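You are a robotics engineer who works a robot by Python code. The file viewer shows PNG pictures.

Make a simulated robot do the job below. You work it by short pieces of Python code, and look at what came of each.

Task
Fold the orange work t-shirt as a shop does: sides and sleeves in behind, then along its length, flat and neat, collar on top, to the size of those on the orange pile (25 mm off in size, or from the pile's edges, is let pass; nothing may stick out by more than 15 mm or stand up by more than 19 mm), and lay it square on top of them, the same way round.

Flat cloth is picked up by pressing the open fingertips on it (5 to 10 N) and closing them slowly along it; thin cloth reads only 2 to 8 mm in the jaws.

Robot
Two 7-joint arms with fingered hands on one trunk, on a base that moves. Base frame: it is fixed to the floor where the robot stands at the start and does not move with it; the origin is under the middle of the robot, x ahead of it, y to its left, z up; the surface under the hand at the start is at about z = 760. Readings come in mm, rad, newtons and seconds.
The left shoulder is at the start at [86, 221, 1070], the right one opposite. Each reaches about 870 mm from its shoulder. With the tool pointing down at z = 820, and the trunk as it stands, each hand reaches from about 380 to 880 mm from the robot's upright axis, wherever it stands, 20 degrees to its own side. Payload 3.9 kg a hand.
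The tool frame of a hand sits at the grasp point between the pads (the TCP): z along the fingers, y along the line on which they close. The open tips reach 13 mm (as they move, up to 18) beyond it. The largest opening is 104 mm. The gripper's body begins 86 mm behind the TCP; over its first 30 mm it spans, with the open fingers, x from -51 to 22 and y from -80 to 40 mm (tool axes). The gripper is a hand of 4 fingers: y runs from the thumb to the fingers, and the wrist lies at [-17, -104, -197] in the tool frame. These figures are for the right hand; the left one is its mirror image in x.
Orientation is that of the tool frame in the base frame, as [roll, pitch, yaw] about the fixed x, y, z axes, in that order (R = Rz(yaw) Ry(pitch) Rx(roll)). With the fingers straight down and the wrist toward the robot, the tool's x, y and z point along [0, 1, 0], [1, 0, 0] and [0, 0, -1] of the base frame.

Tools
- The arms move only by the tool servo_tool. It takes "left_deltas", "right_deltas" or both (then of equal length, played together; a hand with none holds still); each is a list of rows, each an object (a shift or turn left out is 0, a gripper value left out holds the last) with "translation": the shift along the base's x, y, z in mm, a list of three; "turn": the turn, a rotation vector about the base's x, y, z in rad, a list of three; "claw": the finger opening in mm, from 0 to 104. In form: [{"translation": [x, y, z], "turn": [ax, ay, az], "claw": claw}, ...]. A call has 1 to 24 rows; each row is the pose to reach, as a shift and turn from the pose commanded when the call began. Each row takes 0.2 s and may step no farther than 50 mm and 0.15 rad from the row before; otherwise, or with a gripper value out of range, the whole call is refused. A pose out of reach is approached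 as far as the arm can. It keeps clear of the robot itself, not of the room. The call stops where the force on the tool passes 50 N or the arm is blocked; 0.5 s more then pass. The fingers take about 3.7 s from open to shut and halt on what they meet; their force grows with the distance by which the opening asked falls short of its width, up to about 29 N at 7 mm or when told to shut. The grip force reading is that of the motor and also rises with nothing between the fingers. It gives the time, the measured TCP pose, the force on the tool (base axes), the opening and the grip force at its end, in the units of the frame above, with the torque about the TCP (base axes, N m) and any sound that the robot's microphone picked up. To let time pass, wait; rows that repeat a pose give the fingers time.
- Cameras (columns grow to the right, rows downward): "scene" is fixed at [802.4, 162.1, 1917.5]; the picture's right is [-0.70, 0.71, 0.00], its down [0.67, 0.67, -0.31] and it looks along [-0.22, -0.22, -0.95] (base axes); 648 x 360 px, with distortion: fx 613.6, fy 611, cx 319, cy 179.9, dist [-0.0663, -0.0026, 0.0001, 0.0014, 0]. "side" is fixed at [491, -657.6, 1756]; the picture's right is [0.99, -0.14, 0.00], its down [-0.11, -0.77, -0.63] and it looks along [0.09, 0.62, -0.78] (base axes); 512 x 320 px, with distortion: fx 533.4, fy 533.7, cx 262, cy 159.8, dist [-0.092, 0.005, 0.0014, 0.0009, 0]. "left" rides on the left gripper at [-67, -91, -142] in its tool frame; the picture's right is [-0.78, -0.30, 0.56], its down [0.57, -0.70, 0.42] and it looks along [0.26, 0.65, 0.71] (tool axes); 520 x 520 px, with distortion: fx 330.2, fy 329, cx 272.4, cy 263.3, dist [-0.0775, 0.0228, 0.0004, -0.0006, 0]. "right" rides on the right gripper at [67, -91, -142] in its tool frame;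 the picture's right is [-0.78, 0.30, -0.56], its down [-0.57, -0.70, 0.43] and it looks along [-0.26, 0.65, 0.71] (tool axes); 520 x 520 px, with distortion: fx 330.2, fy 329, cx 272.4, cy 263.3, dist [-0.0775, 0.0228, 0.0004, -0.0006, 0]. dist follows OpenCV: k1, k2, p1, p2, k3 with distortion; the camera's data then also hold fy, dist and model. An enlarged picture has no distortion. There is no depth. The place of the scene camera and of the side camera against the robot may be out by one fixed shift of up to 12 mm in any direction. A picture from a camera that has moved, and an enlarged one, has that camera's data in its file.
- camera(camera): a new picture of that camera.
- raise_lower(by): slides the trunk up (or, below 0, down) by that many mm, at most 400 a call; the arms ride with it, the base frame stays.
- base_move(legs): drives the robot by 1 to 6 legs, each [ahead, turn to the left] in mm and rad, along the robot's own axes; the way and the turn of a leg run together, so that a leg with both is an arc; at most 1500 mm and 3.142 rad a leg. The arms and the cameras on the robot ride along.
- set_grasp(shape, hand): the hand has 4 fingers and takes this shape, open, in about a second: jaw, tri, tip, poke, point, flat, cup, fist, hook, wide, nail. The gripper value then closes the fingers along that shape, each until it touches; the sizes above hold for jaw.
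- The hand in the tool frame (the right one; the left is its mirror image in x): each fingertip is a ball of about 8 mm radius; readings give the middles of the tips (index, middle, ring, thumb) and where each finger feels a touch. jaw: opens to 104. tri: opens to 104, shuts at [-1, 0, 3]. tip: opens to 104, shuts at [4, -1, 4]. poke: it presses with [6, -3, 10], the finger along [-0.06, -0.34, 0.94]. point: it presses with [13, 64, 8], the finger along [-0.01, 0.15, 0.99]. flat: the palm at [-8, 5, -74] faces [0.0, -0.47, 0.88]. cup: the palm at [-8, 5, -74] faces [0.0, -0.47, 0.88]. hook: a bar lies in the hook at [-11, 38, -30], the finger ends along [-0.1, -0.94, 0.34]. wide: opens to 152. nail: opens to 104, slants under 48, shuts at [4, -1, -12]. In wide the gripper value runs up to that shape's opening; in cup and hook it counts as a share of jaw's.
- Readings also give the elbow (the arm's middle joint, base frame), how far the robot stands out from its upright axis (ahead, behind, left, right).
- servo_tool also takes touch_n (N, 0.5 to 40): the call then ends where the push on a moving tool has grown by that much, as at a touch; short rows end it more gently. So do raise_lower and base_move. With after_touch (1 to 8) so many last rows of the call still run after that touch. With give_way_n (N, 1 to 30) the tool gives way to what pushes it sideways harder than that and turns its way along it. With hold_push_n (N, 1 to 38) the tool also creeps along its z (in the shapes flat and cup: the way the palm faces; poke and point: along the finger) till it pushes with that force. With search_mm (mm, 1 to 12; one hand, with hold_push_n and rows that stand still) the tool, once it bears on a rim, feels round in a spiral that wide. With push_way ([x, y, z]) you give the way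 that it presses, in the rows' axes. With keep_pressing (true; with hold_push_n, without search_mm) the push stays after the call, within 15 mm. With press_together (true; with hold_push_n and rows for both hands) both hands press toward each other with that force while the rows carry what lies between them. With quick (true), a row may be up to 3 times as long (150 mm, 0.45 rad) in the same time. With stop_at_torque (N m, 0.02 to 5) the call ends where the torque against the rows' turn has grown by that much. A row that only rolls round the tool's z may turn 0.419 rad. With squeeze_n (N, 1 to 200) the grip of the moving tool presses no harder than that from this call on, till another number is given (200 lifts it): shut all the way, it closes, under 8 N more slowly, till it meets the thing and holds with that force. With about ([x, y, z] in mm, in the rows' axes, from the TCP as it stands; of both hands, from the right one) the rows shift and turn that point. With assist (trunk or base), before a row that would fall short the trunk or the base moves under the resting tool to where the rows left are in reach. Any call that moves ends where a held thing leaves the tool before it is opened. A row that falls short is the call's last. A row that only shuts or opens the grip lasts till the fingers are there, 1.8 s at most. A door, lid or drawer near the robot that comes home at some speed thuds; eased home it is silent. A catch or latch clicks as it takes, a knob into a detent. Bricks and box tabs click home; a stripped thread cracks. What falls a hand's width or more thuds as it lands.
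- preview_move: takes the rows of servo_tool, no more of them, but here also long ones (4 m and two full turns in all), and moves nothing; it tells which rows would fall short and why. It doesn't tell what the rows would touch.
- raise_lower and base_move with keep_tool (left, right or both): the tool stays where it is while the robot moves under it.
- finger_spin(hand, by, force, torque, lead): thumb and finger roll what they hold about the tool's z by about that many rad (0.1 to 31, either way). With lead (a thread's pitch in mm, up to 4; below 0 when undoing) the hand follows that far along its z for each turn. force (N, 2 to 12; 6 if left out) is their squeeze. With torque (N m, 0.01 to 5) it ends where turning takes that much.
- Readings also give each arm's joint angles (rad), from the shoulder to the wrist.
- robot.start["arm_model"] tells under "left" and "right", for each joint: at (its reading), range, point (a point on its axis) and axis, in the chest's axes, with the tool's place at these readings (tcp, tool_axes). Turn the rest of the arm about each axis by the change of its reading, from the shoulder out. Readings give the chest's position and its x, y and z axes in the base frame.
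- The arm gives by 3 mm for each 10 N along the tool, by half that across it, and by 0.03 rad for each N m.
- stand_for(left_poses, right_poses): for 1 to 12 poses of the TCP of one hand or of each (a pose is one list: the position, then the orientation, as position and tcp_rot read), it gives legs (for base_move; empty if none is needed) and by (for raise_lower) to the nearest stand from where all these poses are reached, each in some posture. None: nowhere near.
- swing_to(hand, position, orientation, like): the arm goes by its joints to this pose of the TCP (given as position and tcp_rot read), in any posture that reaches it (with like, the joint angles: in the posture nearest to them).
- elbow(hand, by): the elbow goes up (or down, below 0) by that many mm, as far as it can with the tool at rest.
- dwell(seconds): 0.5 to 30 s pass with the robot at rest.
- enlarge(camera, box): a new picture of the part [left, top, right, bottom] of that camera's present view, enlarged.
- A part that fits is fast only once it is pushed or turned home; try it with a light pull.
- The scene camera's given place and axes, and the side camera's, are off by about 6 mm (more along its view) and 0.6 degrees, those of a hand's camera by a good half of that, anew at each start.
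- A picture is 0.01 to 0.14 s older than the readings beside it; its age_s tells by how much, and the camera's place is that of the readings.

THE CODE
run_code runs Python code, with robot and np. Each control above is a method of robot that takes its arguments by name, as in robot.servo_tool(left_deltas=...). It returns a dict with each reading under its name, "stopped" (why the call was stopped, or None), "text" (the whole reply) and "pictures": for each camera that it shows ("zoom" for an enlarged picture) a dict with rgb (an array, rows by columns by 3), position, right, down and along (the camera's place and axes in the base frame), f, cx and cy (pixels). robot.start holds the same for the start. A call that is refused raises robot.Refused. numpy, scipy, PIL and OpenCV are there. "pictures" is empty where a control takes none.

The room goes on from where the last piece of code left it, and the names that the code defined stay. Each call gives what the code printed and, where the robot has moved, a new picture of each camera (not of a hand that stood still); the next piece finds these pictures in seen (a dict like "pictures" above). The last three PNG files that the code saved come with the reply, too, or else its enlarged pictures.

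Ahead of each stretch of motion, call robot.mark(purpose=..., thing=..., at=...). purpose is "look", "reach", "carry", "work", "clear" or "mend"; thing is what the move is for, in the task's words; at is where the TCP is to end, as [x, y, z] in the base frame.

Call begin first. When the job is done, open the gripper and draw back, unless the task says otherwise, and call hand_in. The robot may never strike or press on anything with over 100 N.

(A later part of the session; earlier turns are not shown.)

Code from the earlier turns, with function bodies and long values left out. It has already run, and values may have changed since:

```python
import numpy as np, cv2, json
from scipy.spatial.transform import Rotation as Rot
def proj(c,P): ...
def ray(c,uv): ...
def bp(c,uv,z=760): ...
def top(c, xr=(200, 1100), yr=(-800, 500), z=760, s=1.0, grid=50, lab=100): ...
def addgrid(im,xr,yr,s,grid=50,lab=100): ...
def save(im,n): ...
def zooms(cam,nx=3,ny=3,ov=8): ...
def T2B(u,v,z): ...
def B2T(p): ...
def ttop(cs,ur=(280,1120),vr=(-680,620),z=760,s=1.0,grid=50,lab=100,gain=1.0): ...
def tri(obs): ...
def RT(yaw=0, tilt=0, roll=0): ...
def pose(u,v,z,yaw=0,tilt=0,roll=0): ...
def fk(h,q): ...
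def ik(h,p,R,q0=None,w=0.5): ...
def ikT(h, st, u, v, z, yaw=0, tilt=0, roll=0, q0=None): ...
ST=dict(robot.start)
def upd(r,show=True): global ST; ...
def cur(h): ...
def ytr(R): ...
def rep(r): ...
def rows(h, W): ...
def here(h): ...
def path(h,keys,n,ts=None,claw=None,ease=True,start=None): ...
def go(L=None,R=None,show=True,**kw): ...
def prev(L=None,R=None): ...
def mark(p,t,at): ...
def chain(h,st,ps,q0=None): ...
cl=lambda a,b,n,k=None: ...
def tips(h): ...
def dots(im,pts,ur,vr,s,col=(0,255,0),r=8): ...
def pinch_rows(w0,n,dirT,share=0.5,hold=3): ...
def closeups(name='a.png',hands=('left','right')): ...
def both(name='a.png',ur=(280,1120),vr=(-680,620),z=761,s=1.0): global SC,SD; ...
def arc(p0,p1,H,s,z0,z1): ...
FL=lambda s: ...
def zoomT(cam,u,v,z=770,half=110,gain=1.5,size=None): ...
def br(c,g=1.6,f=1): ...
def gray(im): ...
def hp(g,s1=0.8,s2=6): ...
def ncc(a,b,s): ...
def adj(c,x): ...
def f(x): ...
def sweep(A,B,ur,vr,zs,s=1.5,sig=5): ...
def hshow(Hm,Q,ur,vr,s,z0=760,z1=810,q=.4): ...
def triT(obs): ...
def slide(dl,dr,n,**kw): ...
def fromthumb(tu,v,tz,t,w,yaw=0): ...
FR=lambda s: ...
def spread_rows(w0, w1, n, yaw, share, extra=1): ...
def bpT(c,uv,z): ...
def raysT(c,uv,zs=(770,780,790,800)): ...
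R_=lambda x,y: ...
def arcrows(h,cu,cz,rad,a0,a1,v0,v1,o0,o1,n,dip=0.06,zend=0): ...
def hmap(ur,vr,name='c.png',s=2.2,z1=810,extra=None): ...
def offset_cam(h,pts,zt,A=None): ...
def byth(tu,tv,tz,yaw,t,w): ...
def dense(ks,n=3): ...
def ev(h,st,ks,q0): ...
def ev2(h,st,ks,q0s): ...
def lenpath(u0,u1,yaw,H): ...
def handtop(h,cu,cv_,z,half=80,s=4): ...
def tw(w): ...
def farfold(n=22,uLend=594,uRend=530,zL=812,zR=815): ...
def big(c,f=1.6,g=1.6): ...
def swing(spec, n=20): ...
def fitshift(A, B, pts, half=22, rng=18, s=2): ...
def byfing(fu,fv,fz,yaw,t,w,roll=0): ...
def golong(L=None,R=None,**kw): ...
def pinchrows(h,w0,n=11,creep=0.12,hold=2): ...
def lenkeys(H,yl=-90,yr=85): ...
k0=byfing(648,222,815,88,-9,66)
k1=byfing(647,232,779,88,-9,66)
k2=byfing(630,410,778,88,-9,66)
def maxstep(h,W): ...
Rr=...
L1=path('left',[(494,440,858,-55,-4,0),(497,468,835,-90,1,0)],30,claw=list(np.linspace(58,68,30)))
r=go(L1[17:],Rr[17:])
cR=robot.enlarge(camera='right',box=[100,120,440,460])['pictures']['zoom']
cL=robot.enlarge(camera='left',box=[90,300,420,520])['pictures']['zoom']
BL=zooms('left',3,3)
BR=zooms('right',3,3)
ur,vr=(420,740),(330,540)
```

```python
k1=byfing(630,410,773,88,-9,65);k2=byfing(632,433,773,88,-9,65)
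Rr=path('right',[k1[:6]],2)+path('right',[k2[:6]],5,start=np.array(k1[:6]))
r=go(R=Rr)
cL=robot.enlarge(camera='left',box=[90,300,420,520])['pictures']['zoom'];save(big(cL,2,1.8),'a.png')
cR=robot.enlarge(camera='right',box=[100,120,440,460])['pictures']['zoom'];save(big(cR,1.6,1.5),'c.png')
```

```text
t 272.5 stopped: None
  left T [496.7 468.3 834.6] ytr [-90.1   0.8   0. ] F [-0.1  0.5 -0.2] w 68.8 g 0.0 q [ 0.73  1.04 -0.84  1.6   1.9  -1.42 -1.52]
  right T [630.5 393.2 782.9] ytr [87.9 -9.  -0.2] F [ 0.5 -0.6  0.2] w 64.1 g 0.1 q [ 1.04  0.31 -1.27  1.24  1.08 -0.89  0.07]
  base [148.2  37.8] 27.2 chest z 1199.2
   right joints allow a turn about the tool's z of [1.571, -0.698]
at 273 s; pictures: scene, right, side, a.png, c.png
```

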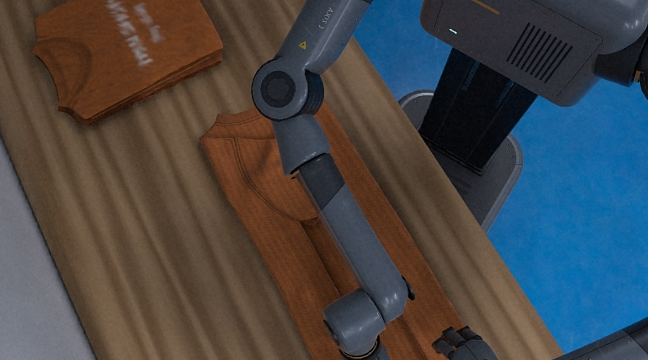

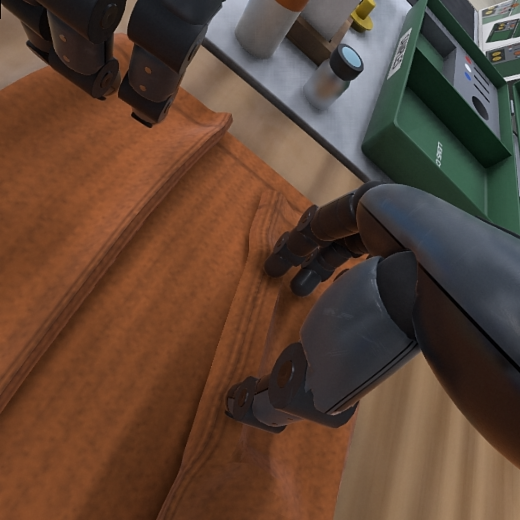

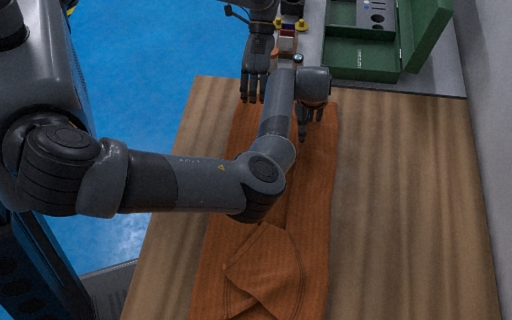

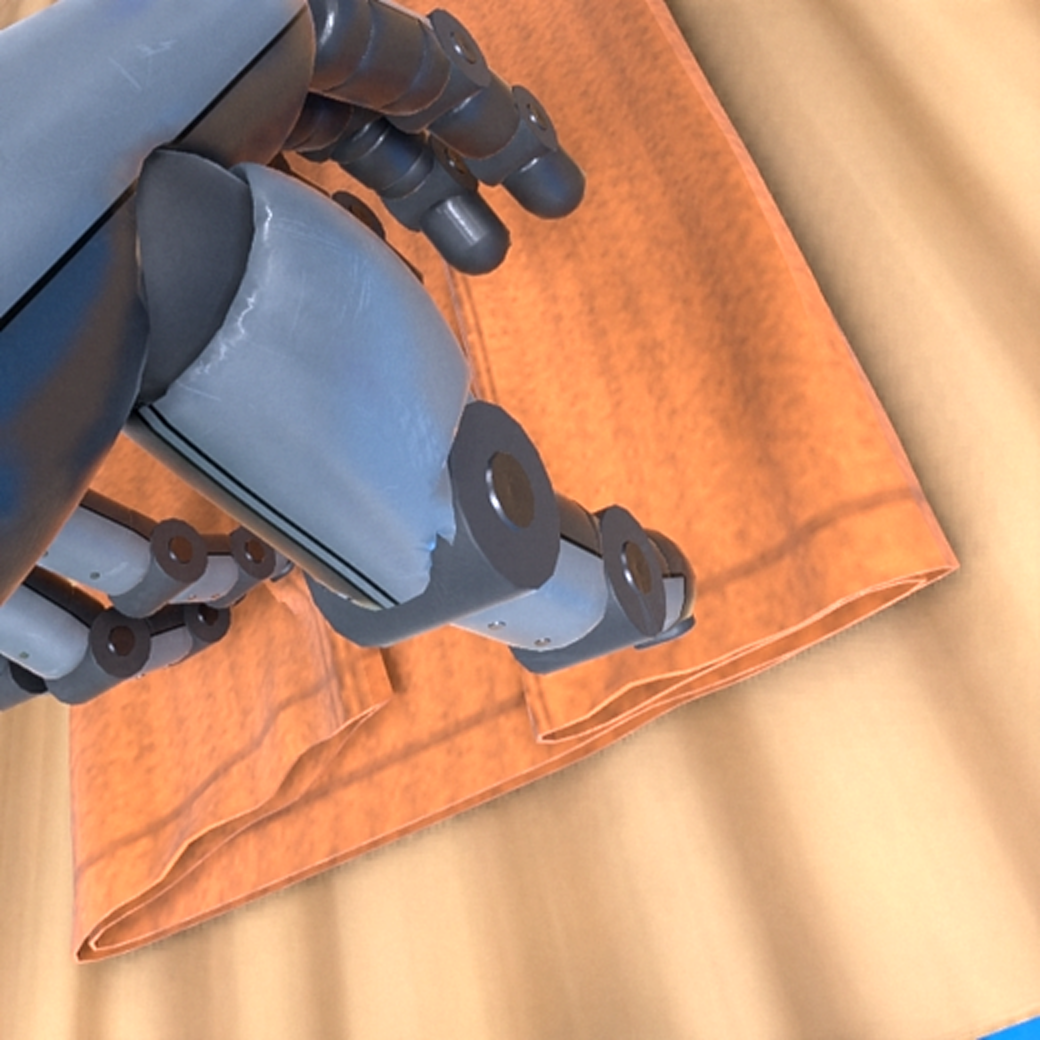

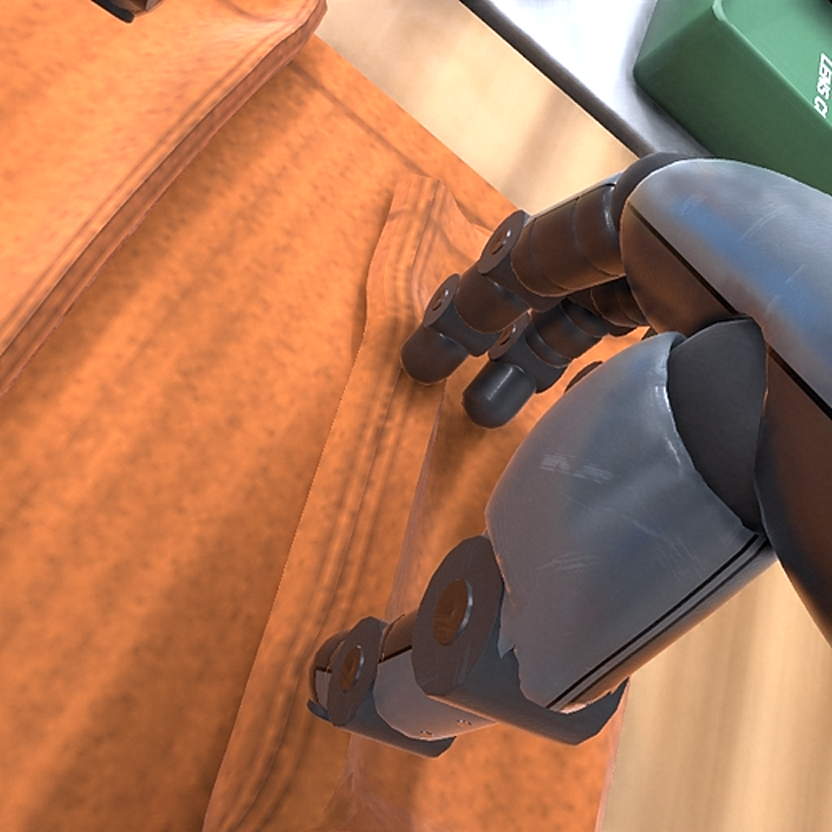

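```python
mark('reach','hem of the orange t-shirt',(657,452,775))
Rr=path('right',[(636,400,800,88,-6,0),(656,448,806,88,0,0),(657,452,792,88,1,0)],9,claw=68)
L1=path('left',[(504,464,800,-90,1,0)],9,claw=68)
r=prev(L1,Rr)
if 'every row is in reach' in r['text']:
    r=go(L1,Rr)
    BL=zooms('left',3,3);BR=zooms('right',3,3)
    ur,vr=(440,740),(370,540)
    save(np.hstack([dots(ttop(BL,ur,vr,769,3,grid=10,lab=20,gain=1.6),tips('left'),ur,vr,3),dots(ttop(BR,ur,vr,762,3,grid=10,lab=20,gain=1.4),tips('right'),ur,vr,3)]),'b.png')
    cL=robot.enlarge(camera='left',box=[20,280,420,520])['pictures']['zoom'];save(big(cL,2,1.8),'a.png')
    print(tips('left'),tips('right'))
```

```text
every row is in reach
left fingertips at the last pose, as now bent (base frame): [[587.0, 278.0, 797.0], [608.0, 272.0, 797.0], [629.0, 265.0, 801.0], [620.0, 355.0, 796.0]]
right fingertips at the last pose, as now bent (base frame): [[755.0, 304.0, 789.0], [776.0, 298.0, 789.0], [797.0, 291.0, 793.0], [741.0, 222.0, 788.0]]
t 274.7 stopped: None
  left T [503.4 464.6 799.7] ytr [-90.1   0.9  -0.1] F [-0.5 -0.   0.1] w 68.8 g 0.0 q [ 0.72  0.97 -0.87  1.52  1.85 -1.39 -1.56]
  right T [657.6 452.4 792.4] ytr [88.4  1.  -0.4] F [ 0.2 -0.6  0.1] w 66.2 g 0.1 q [ 1.09  0.16 -1.19  0.95  1.18 -0.71 -0.15]
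  base [148.2  37.8] 27.2 chest z 1199.3
   left joints allow a turn about the tool's z of [1.396, -3.316]
   right joints allow a turn about the tool's z of [1.396, -0.175]
[[492.55906826 424.27950056 796.55042674]
 [514.35779351 423.93203247 796.21154144]
 [536.66374948 422.35856524 800.69133262]
 [503.11994741 506.66136823 796.04474788]] [[647.83277004 493.42767874 789.03968413]
 [669.94220951 493.58752465 789.70836629]
 [691.7059499  492.8095006  793.05863234]
 [656.0646205  410.44168705 789.35877705]]
at 275 s; pictures: scene, right, left, side, b.png, a.png
```

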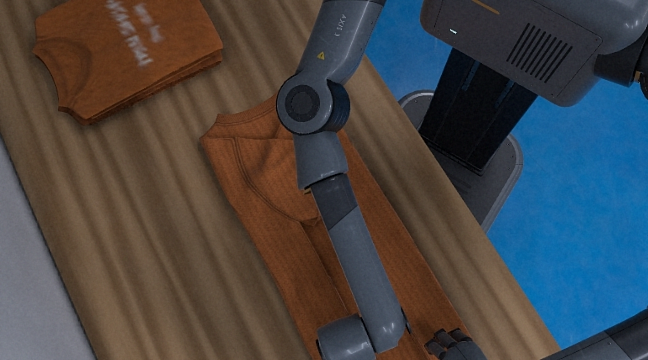

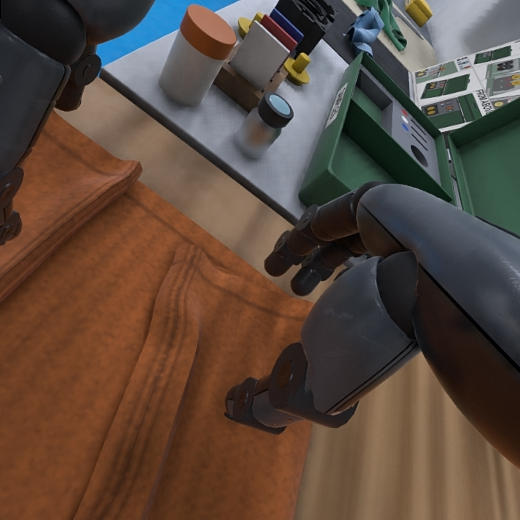

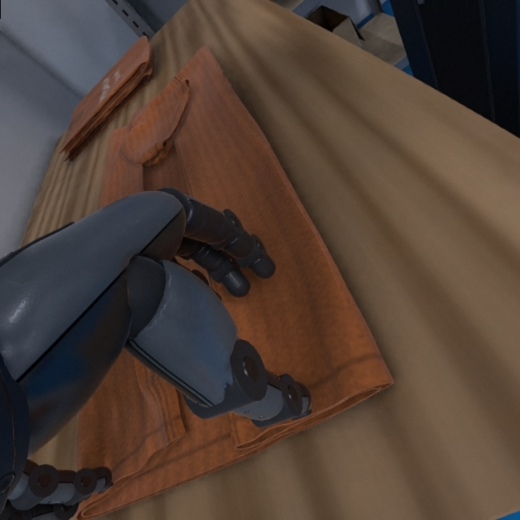

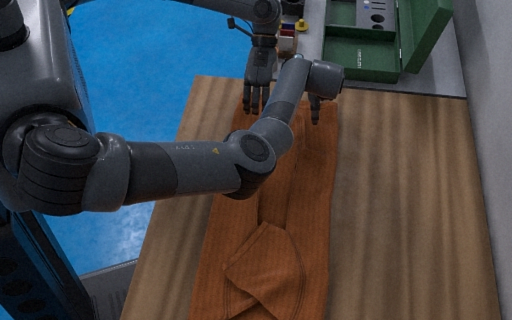

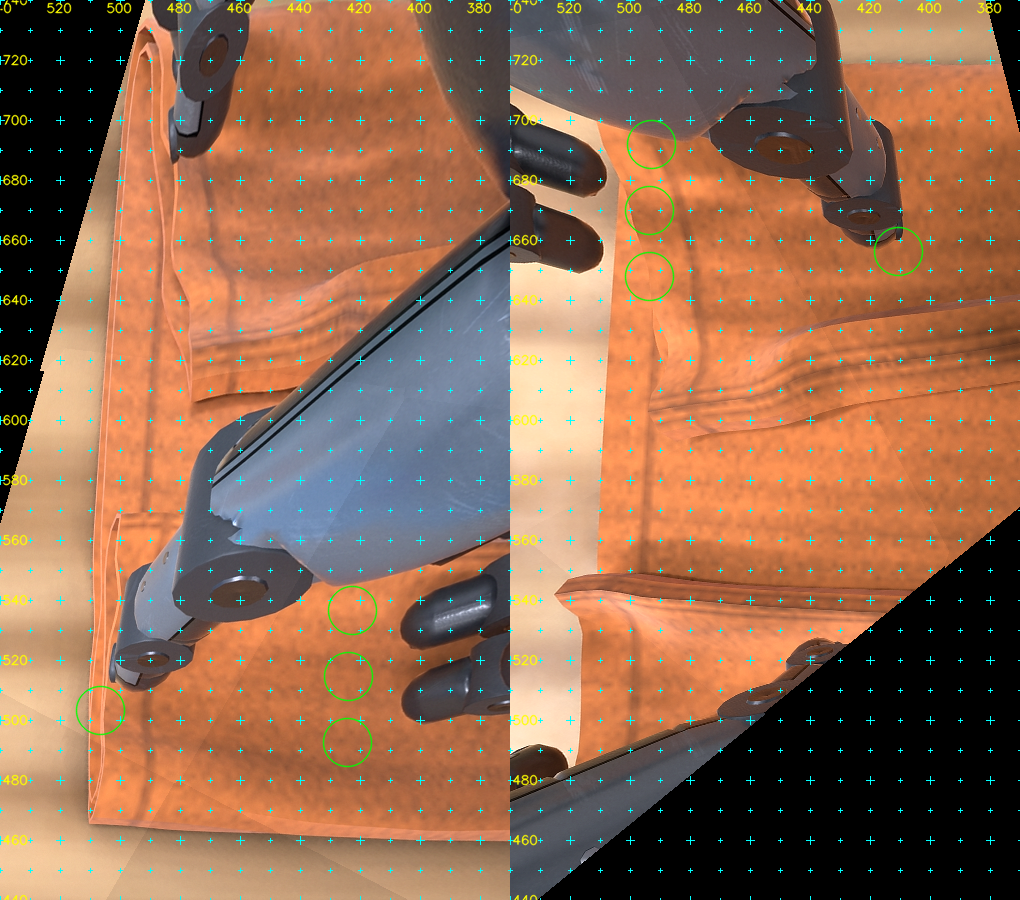

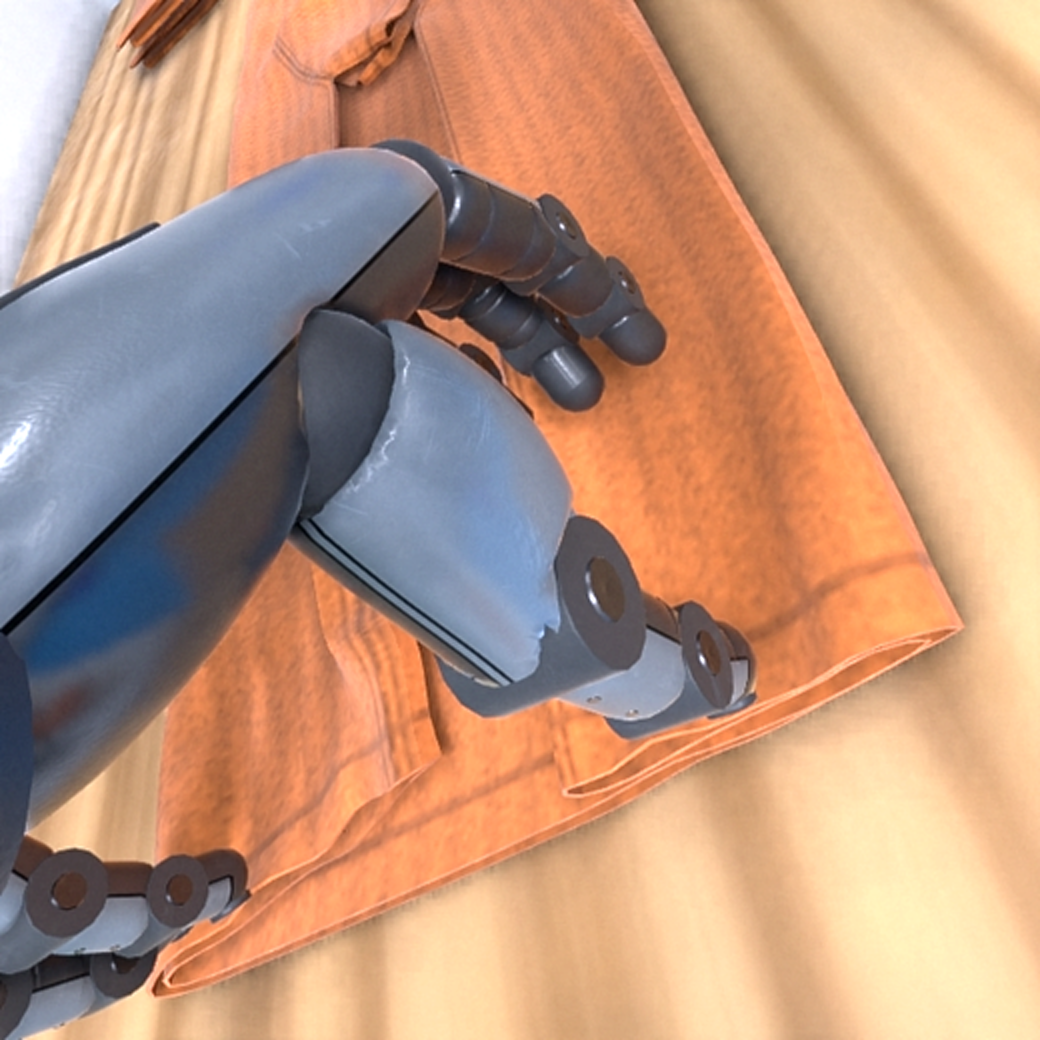

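```python
both('a.png',ur=(300,1000),vr=(-620,620),s=1.0)
print(here('left'),here('right'));print(tips('left'),tips('right'));print(ST['left_opening'] if 'left_opening' in ST else [k for k in ST])
closeups('c.png')
```

```text
[ 5.03444649e+02  4.64612543e+02  7.99700000e+02 -9.01107778e+01
  8.93391455e-01 -1.14605491e-01] [ 6.57641089e+02  4.52366807e+02  7.92400000e+02  8.83708451e+01
  1.00796010e+00 -4.01132529e-01]
[[492.55906826 424.27950056 796.55042674]
 [514.35779351 423.93203247 796.21154144]
 [536.66374948 422.35856524 800.69133262]
 [503.11994741 506.66136823 796.04474788]] [[647.83277004 493.42767874 789.03968413]
 [669.94220951 493.58752465 789.70836629]
 [691.7059499  492.8095006  793.05863234]
 [656.0646205  410.44168705 789.35877705]]
['stopped', 'text', 'time_s', 'left_position', 'left_tcp_rot', 'left_force', 'left_moment', 'left_gripper_width', 'left_grasp_force', 'left_shape', 'left_fingertips', 'left_joint angles', 'left_elbow', 'right_position', 'right_tcp_rot', 'right_force', 'right_moment', 'right_gripper_width', 'right_grasp_force', 'right_shape', 'right_fingertips', 'right_joint angles', 'right_elbow', 'trunk travel left (down, up)', 'robot x, y, heading', 'stands out', 'chest position', 'chest axes', 'pictures', 'arm_model', "left joints allow a turn about the tool's z of", "right joints allow a turn about the tool's z of", 'left_mean force', 'right_mean force', 'stopped in row 6 (left hand)', 'stopped in row 4 (right hand)', 'left_touch', 'stopped in row 2 (right hand)', 'stopped in row 10 (right hand)', 'right_touch', 'left_still pressing with']
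at 275 s; pictures: a.png, b.png, c.png
```

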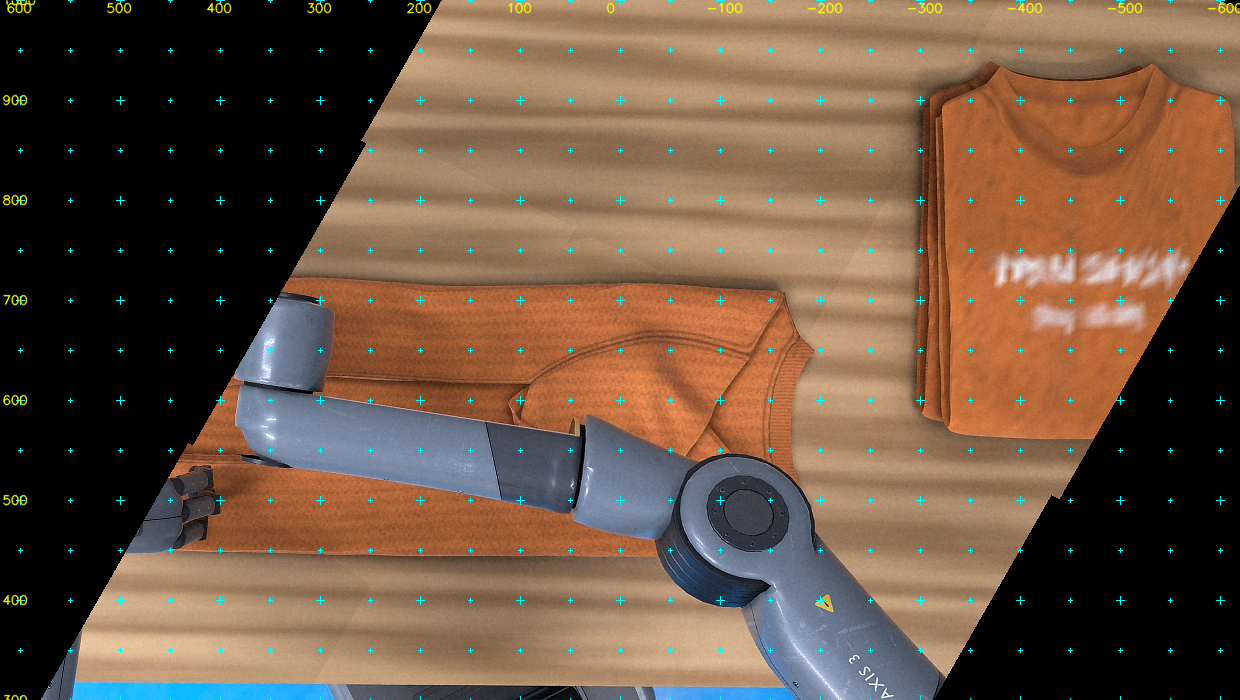

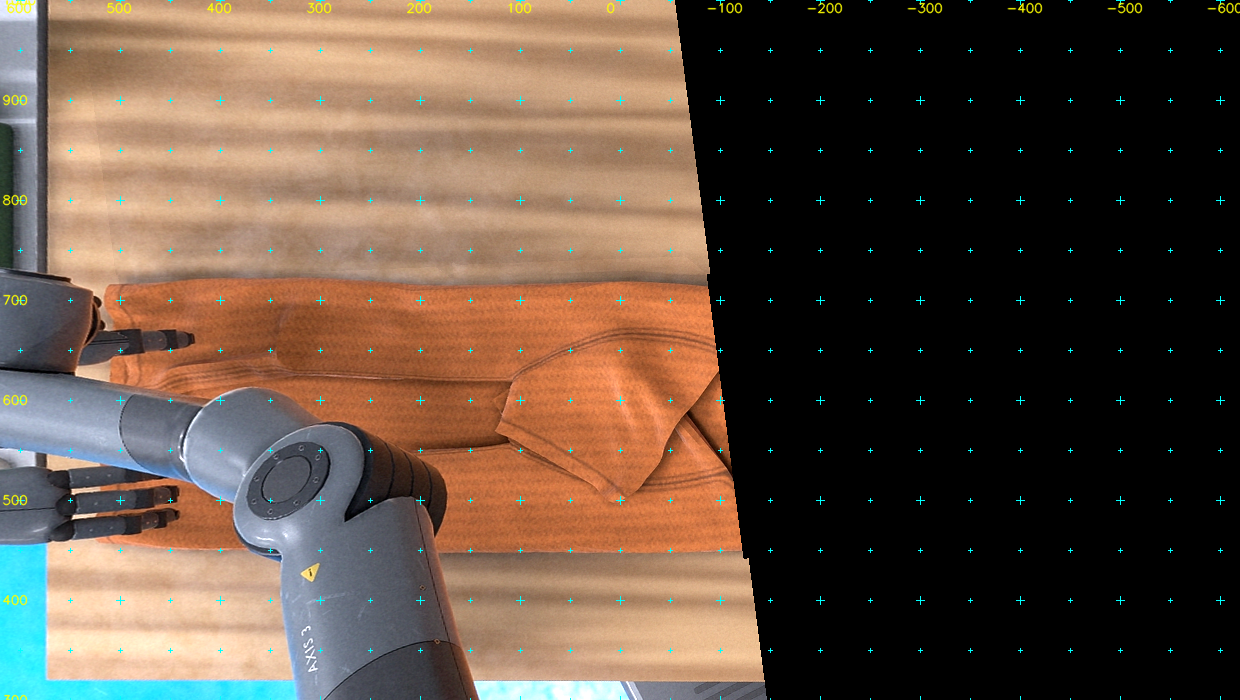

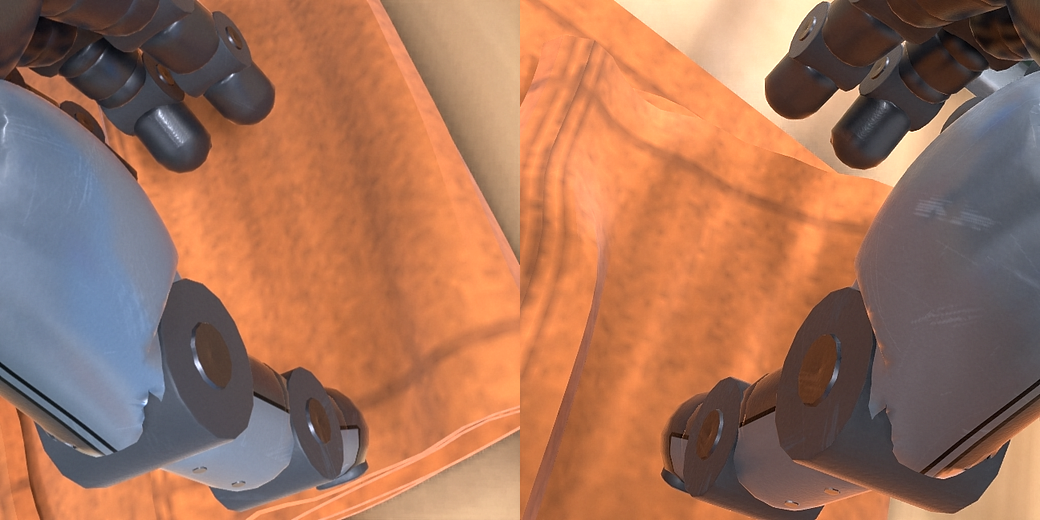

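```python
mark('reach','hem of the orange t-shirt',(503,461,780))
hl,hr=here('left'),here('right')
L=path('left',[(503.4,460.6,783.5,-90,1,0)],3);R=path('right',[(657.6,449.4,778.5,88.4,1,0)],3)
go(L,R,show=False)
r=upd(robot.servo_tool(left_deltas=[{}]*6,right_deltas=[{}]*6,hold_push_n=7))
print(here('left'),here('right'));print(tips('left'),tips('right'));print(ST.get('left_touch'),ST.get('right_touch'))
closeups('c.png')
```

```text
t 277.4 stopped: None
  left T [503.9 459.3 779. ] ytr [-90.    1.    0.1] F [-0.5  0.3  7. ] w 68.0 g 0.0 q [ 0.7   0.92 -0.88  1.48  1.82 -1.37 -1.58]
  right T [657.1 450.1 770.3] ytr [88.4  1.2 -0.1] F [1.1 0.2 7.1] w 69.5 g 0.1 q [ 1.07  0.11 -1.19  0.86  1.21 -0.68 -0.22]
  base [148.2  37.8] 27.2 chest z 1199.2
   left_mean force [-0.46, 0.33, 4.17]
   right_mean force [0.49, -0.48, 3.53]
   left joints allow a turn about the tool's z of [1.396, -3.491]
   right joints allow a turn about the tool's z of [1.396, 0.0]
[ 5.03852232e+02  4.59332971e+02  7.79000000e+02 -8.99999893e+01
  1.00798278e+00  1.14609294e-01] [ 6.57134209e+02  4.50050976e+02  7.70300000e+02  8.83661486e+01
  1.17986978e+00 -1.14615860e-01]
[[493.059862   418.97197725 775.8879416 ]
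 [514.86041854 418.66751736 775.63686611]
 [537.15137282 417.14771636 780.20890746]
 [504.15802401 502.07534302 775.34812934]] [[647.30926429 491.12199341 767.11691619]
 [669.63044941 491.57636332 767.58408082]
 [691.20166062 490.49212374 770.91833806]
 [656.60503157 406.7235138  766.20842865]]
[[-12.1, 10.5, 12.9], None, None, None] [None, [-16.3, 6.6, 11.3], None, None]
at 277 s; pictures: scene, right, left, side, c.png
```

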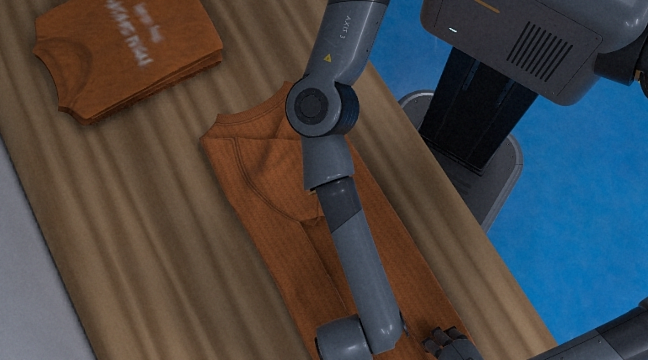

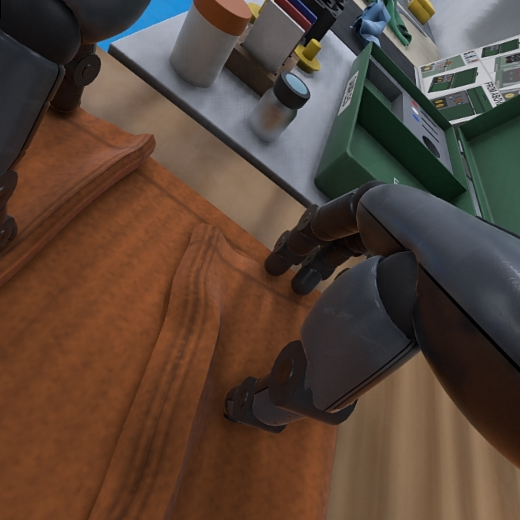

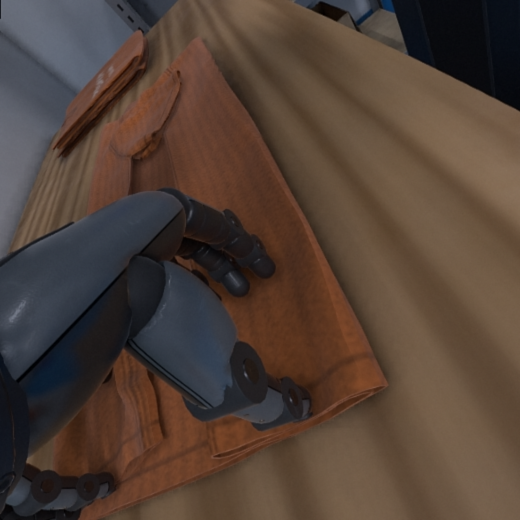

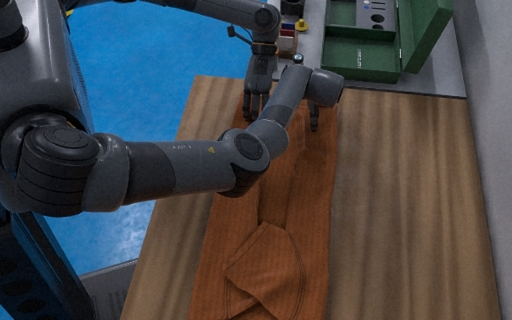

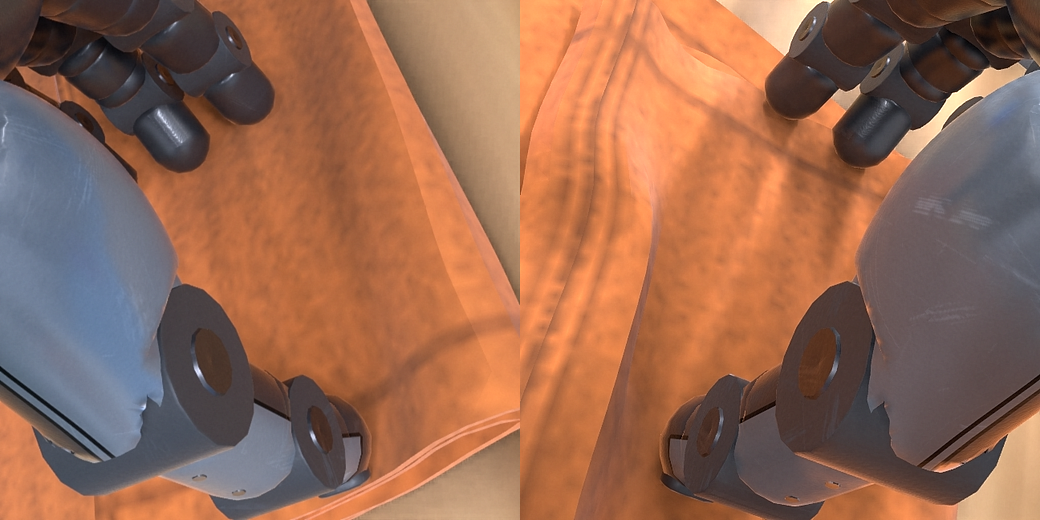

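```python
mark('work','pinch the hem of the orange t-shirt',(503,432,779))
PL=pinchrows('left',68,n=18,creep=0.92,hold=2);PR=pinchrows('right',69.5,n=18,creep=-0.05,hold=2)
for a,b in zip(PL[::3],PR[::3]): print(np.round(a,1),np.round(b,1))
k=11
r=go(PL[:k],PR[:k],hold_push_n=7)
print(tips('left'),tips('right'));print(ST.get('left_touch'),ST.get('right_touch'))
closeups('c.png')
```

```text
[503.9 457.7 779.  -90.    1.    0.   64.2] [657.1 447.9 770.3  88.4   1.2   0.   65.6]
[503.9 453.  778.9 -90.    1.    0.   52.9] [656.9 441.6 770.1  88.4   1.2   0.   54.1]
[503.9 448.2 778.8 -90.    1.    0.   41.6] [656.7 435.2 770.   88.4   1.2   0.   42.5]
[503.9 443.5 778.8 -90.    1.2   0.   30.2] [656.5 428.8 770.   88.4   1.4   0.   30.9]
[503.9 438.7 778.7 -90.    1.5   0.   18.9] [656.3 422.4 769.9  88.4   1.7   0.   19.3]
[503.9 434.1 779.  -90.    3.6   0.    7.6] [656.2 415.9 770.2  88.4   3.7   0.    7.7]
[503.9 431.3 779.6 -90.    8.6   0.    0. ] [656.  411.3 770.7  88.4   8.8   0.    0. ]
t 280.1 stopped: None
  left T [503.8 440.9 777.5] ytr [-90.1   1.4   0. ] F [ 0.7 -0.7  6.5] w 19.4 g 4.4 q [ 0.69  0.92 -0.89  1.52  1.81 -1.35 -1.55]
  right T [655.6 428.  769.3] ytr [88.3  2.   0.2] F [-0.   1.1  6.8] w 18.0 g 3.5 q [ 1.    0.22 -1.19  1.03  1.14 -0.68 -0.15]
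  base [148.3  37.9] 27.2 chest z 1199.2
   left joints allow a turn about the tool's z of [1.396, -3.491]
   right joints allow a turn about the tool's z of [1.571, -0.349]
[[496.9942217  426.3104457  774.54298011]
 [514.48911841 423.69566571 775.40409269]
 [534.89291738 425.60931294 777.65863073]
 [503.73873594 448.96172094 777.00900072]] [[648.25555465 443.45995771 767.55829358]
 [667.24002211 446.12236871 766.8937917 ]
 [687.20706688 440.9220295  769.85581723]
 [653.88095297 420.44195982 768.34357473]]
[[-12.1, 10.5, 12.9], None, None, None] [None, [-16.3, 6.6, 11.3], None, None]
at 280 s; pictures: scene, right, left, side, c.png
```

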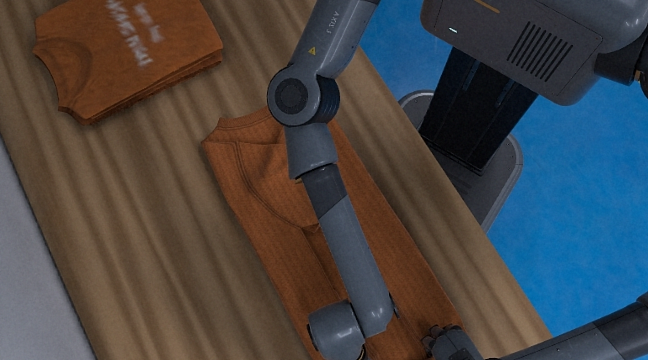

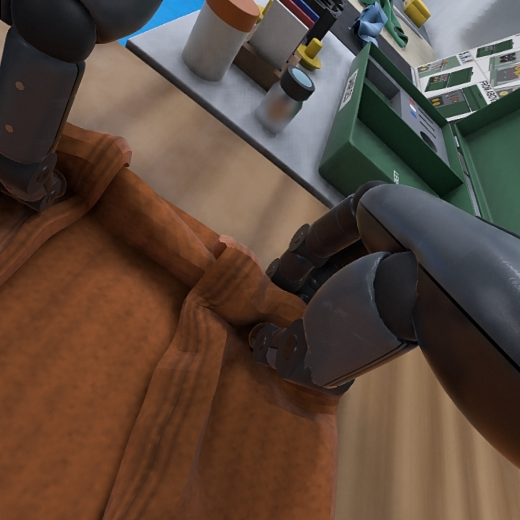

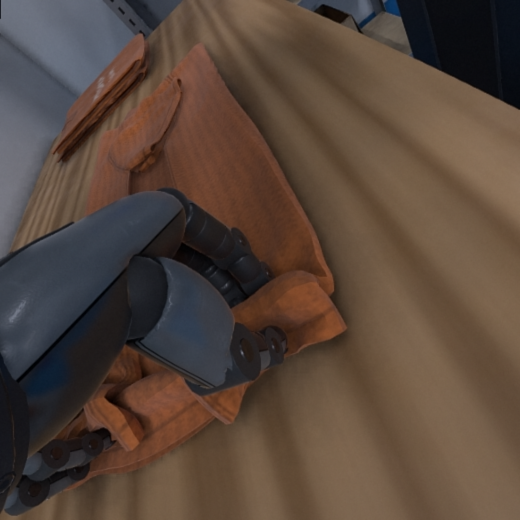

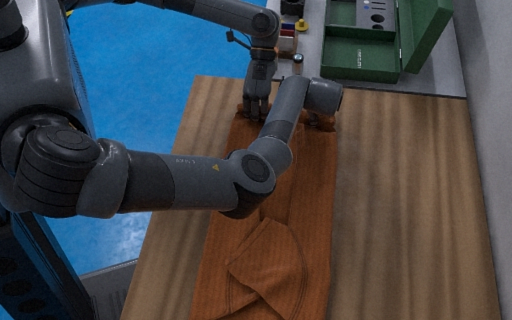

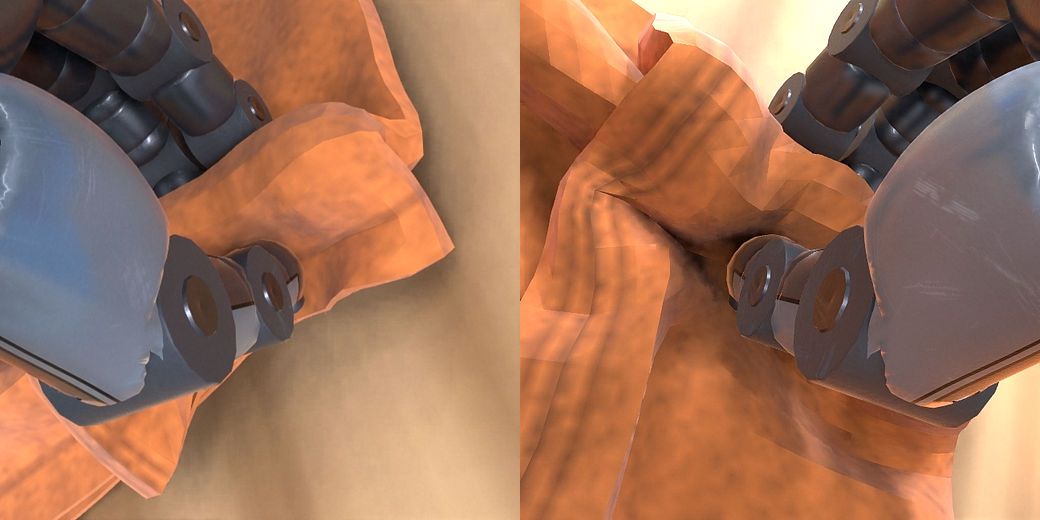

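```python
PL=pinchrows('left',19.4,n=5,creep=0.7,hold=2);PR=pinchrows('right',18,n=5,creep=0.1,hold=2)
r=go(PL,PR,hold_push_n=6)
print(tips('left'),tips('right'));print(ST.get('left_touch'),ST.get('right_touch'))
closeups('c.png')
```

```text
t 282.4 stopped: None
  left T [504.4 438.9 777.9] ytr [-89.7   8.7   0. ] F [0.1 0.  6. ] w 11.2 g 28.7 q [ 0.68  0.88 -0.84  1.41  1.92 -1.41 -1.64]
  right T [656.  419.6 769.4] ytr [88.2  9.5  0.2] F [-0.2  0.7  6. ] w 10.4 g 29.1 q [ 0.91  0.31 -1.16  1.17  1.1  -0.56 -0.15]
  base [148.2  37.8] 27.2 chest z 1199.2
   left_mean force [0.24, 0.23, 5.96]
   right_mean force [0.09, 0.98, 5.95]
   left joints allow a turn about the tool's z of [1.745, -3.491]
   right joints allow a turn about the tool's z of [1.571, -0.524]
[[496.21867632 425.39897966 776.92777234]
 [515.12364244 424.46032533 776.7822255 ]
 [534.7106943  427.08108554 778.72362072]
 [504.61925852 445.16408307 776.24154637]] [[648.55478916 433.44492722 769.16671357]
 [667.87227409 433.80879277 768.25436619]
 [686.1230144  428.44732865 770.23557307]
 [654.48560494 414.76027217 768.79376607]]
[[-12.1, 10.5, 12.9], None, None, None] [None, [-16.3, 6.6, 11.3], None, None]
at 282 s; pictures: scene, right, left, side, c.png
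```

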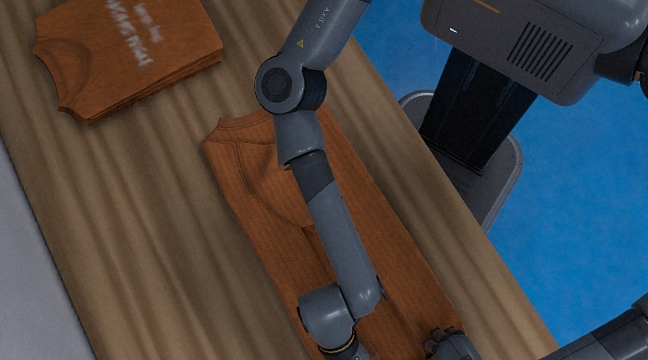

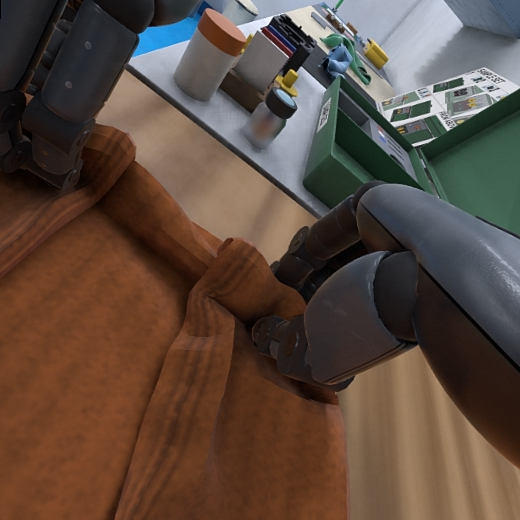

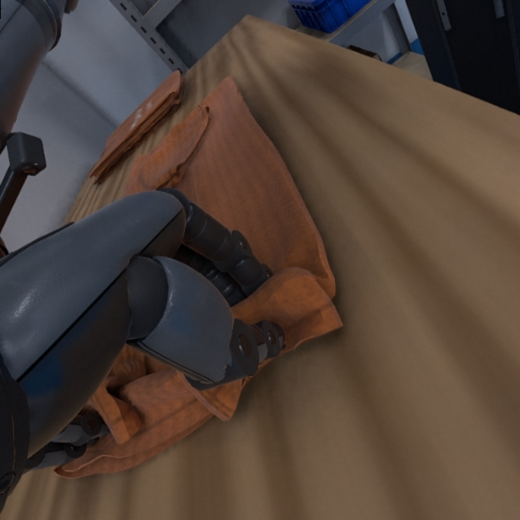

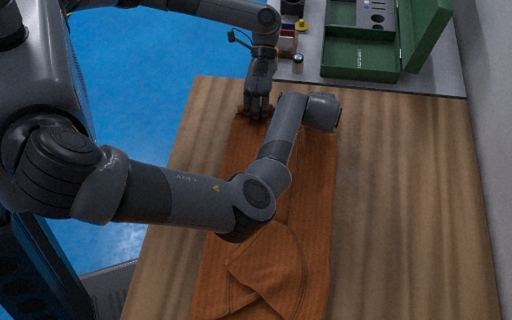

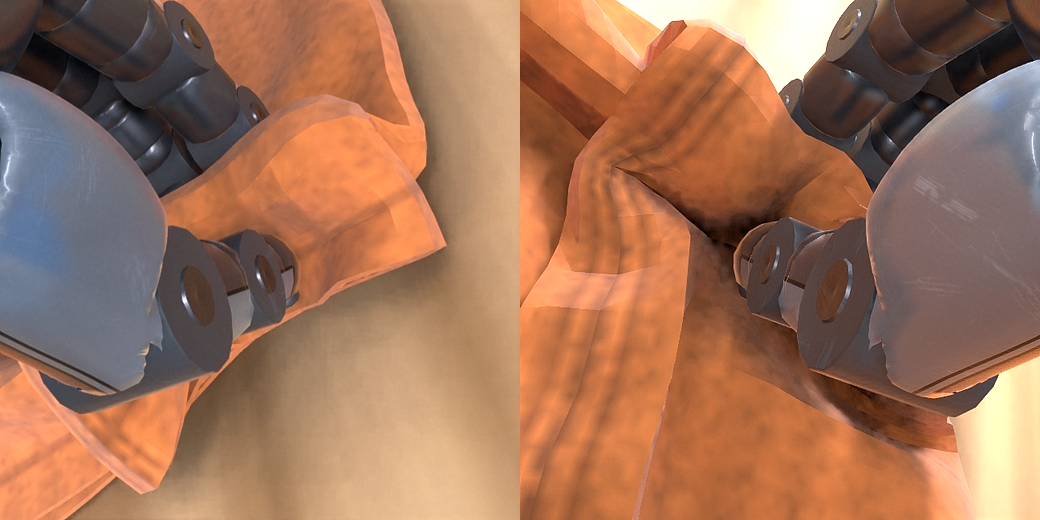

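```python
both('a.png',ur=(380,800),vr=(-260,560),s=1.6)
```

```text
at 282 s; pictures: a.png, b.png
```

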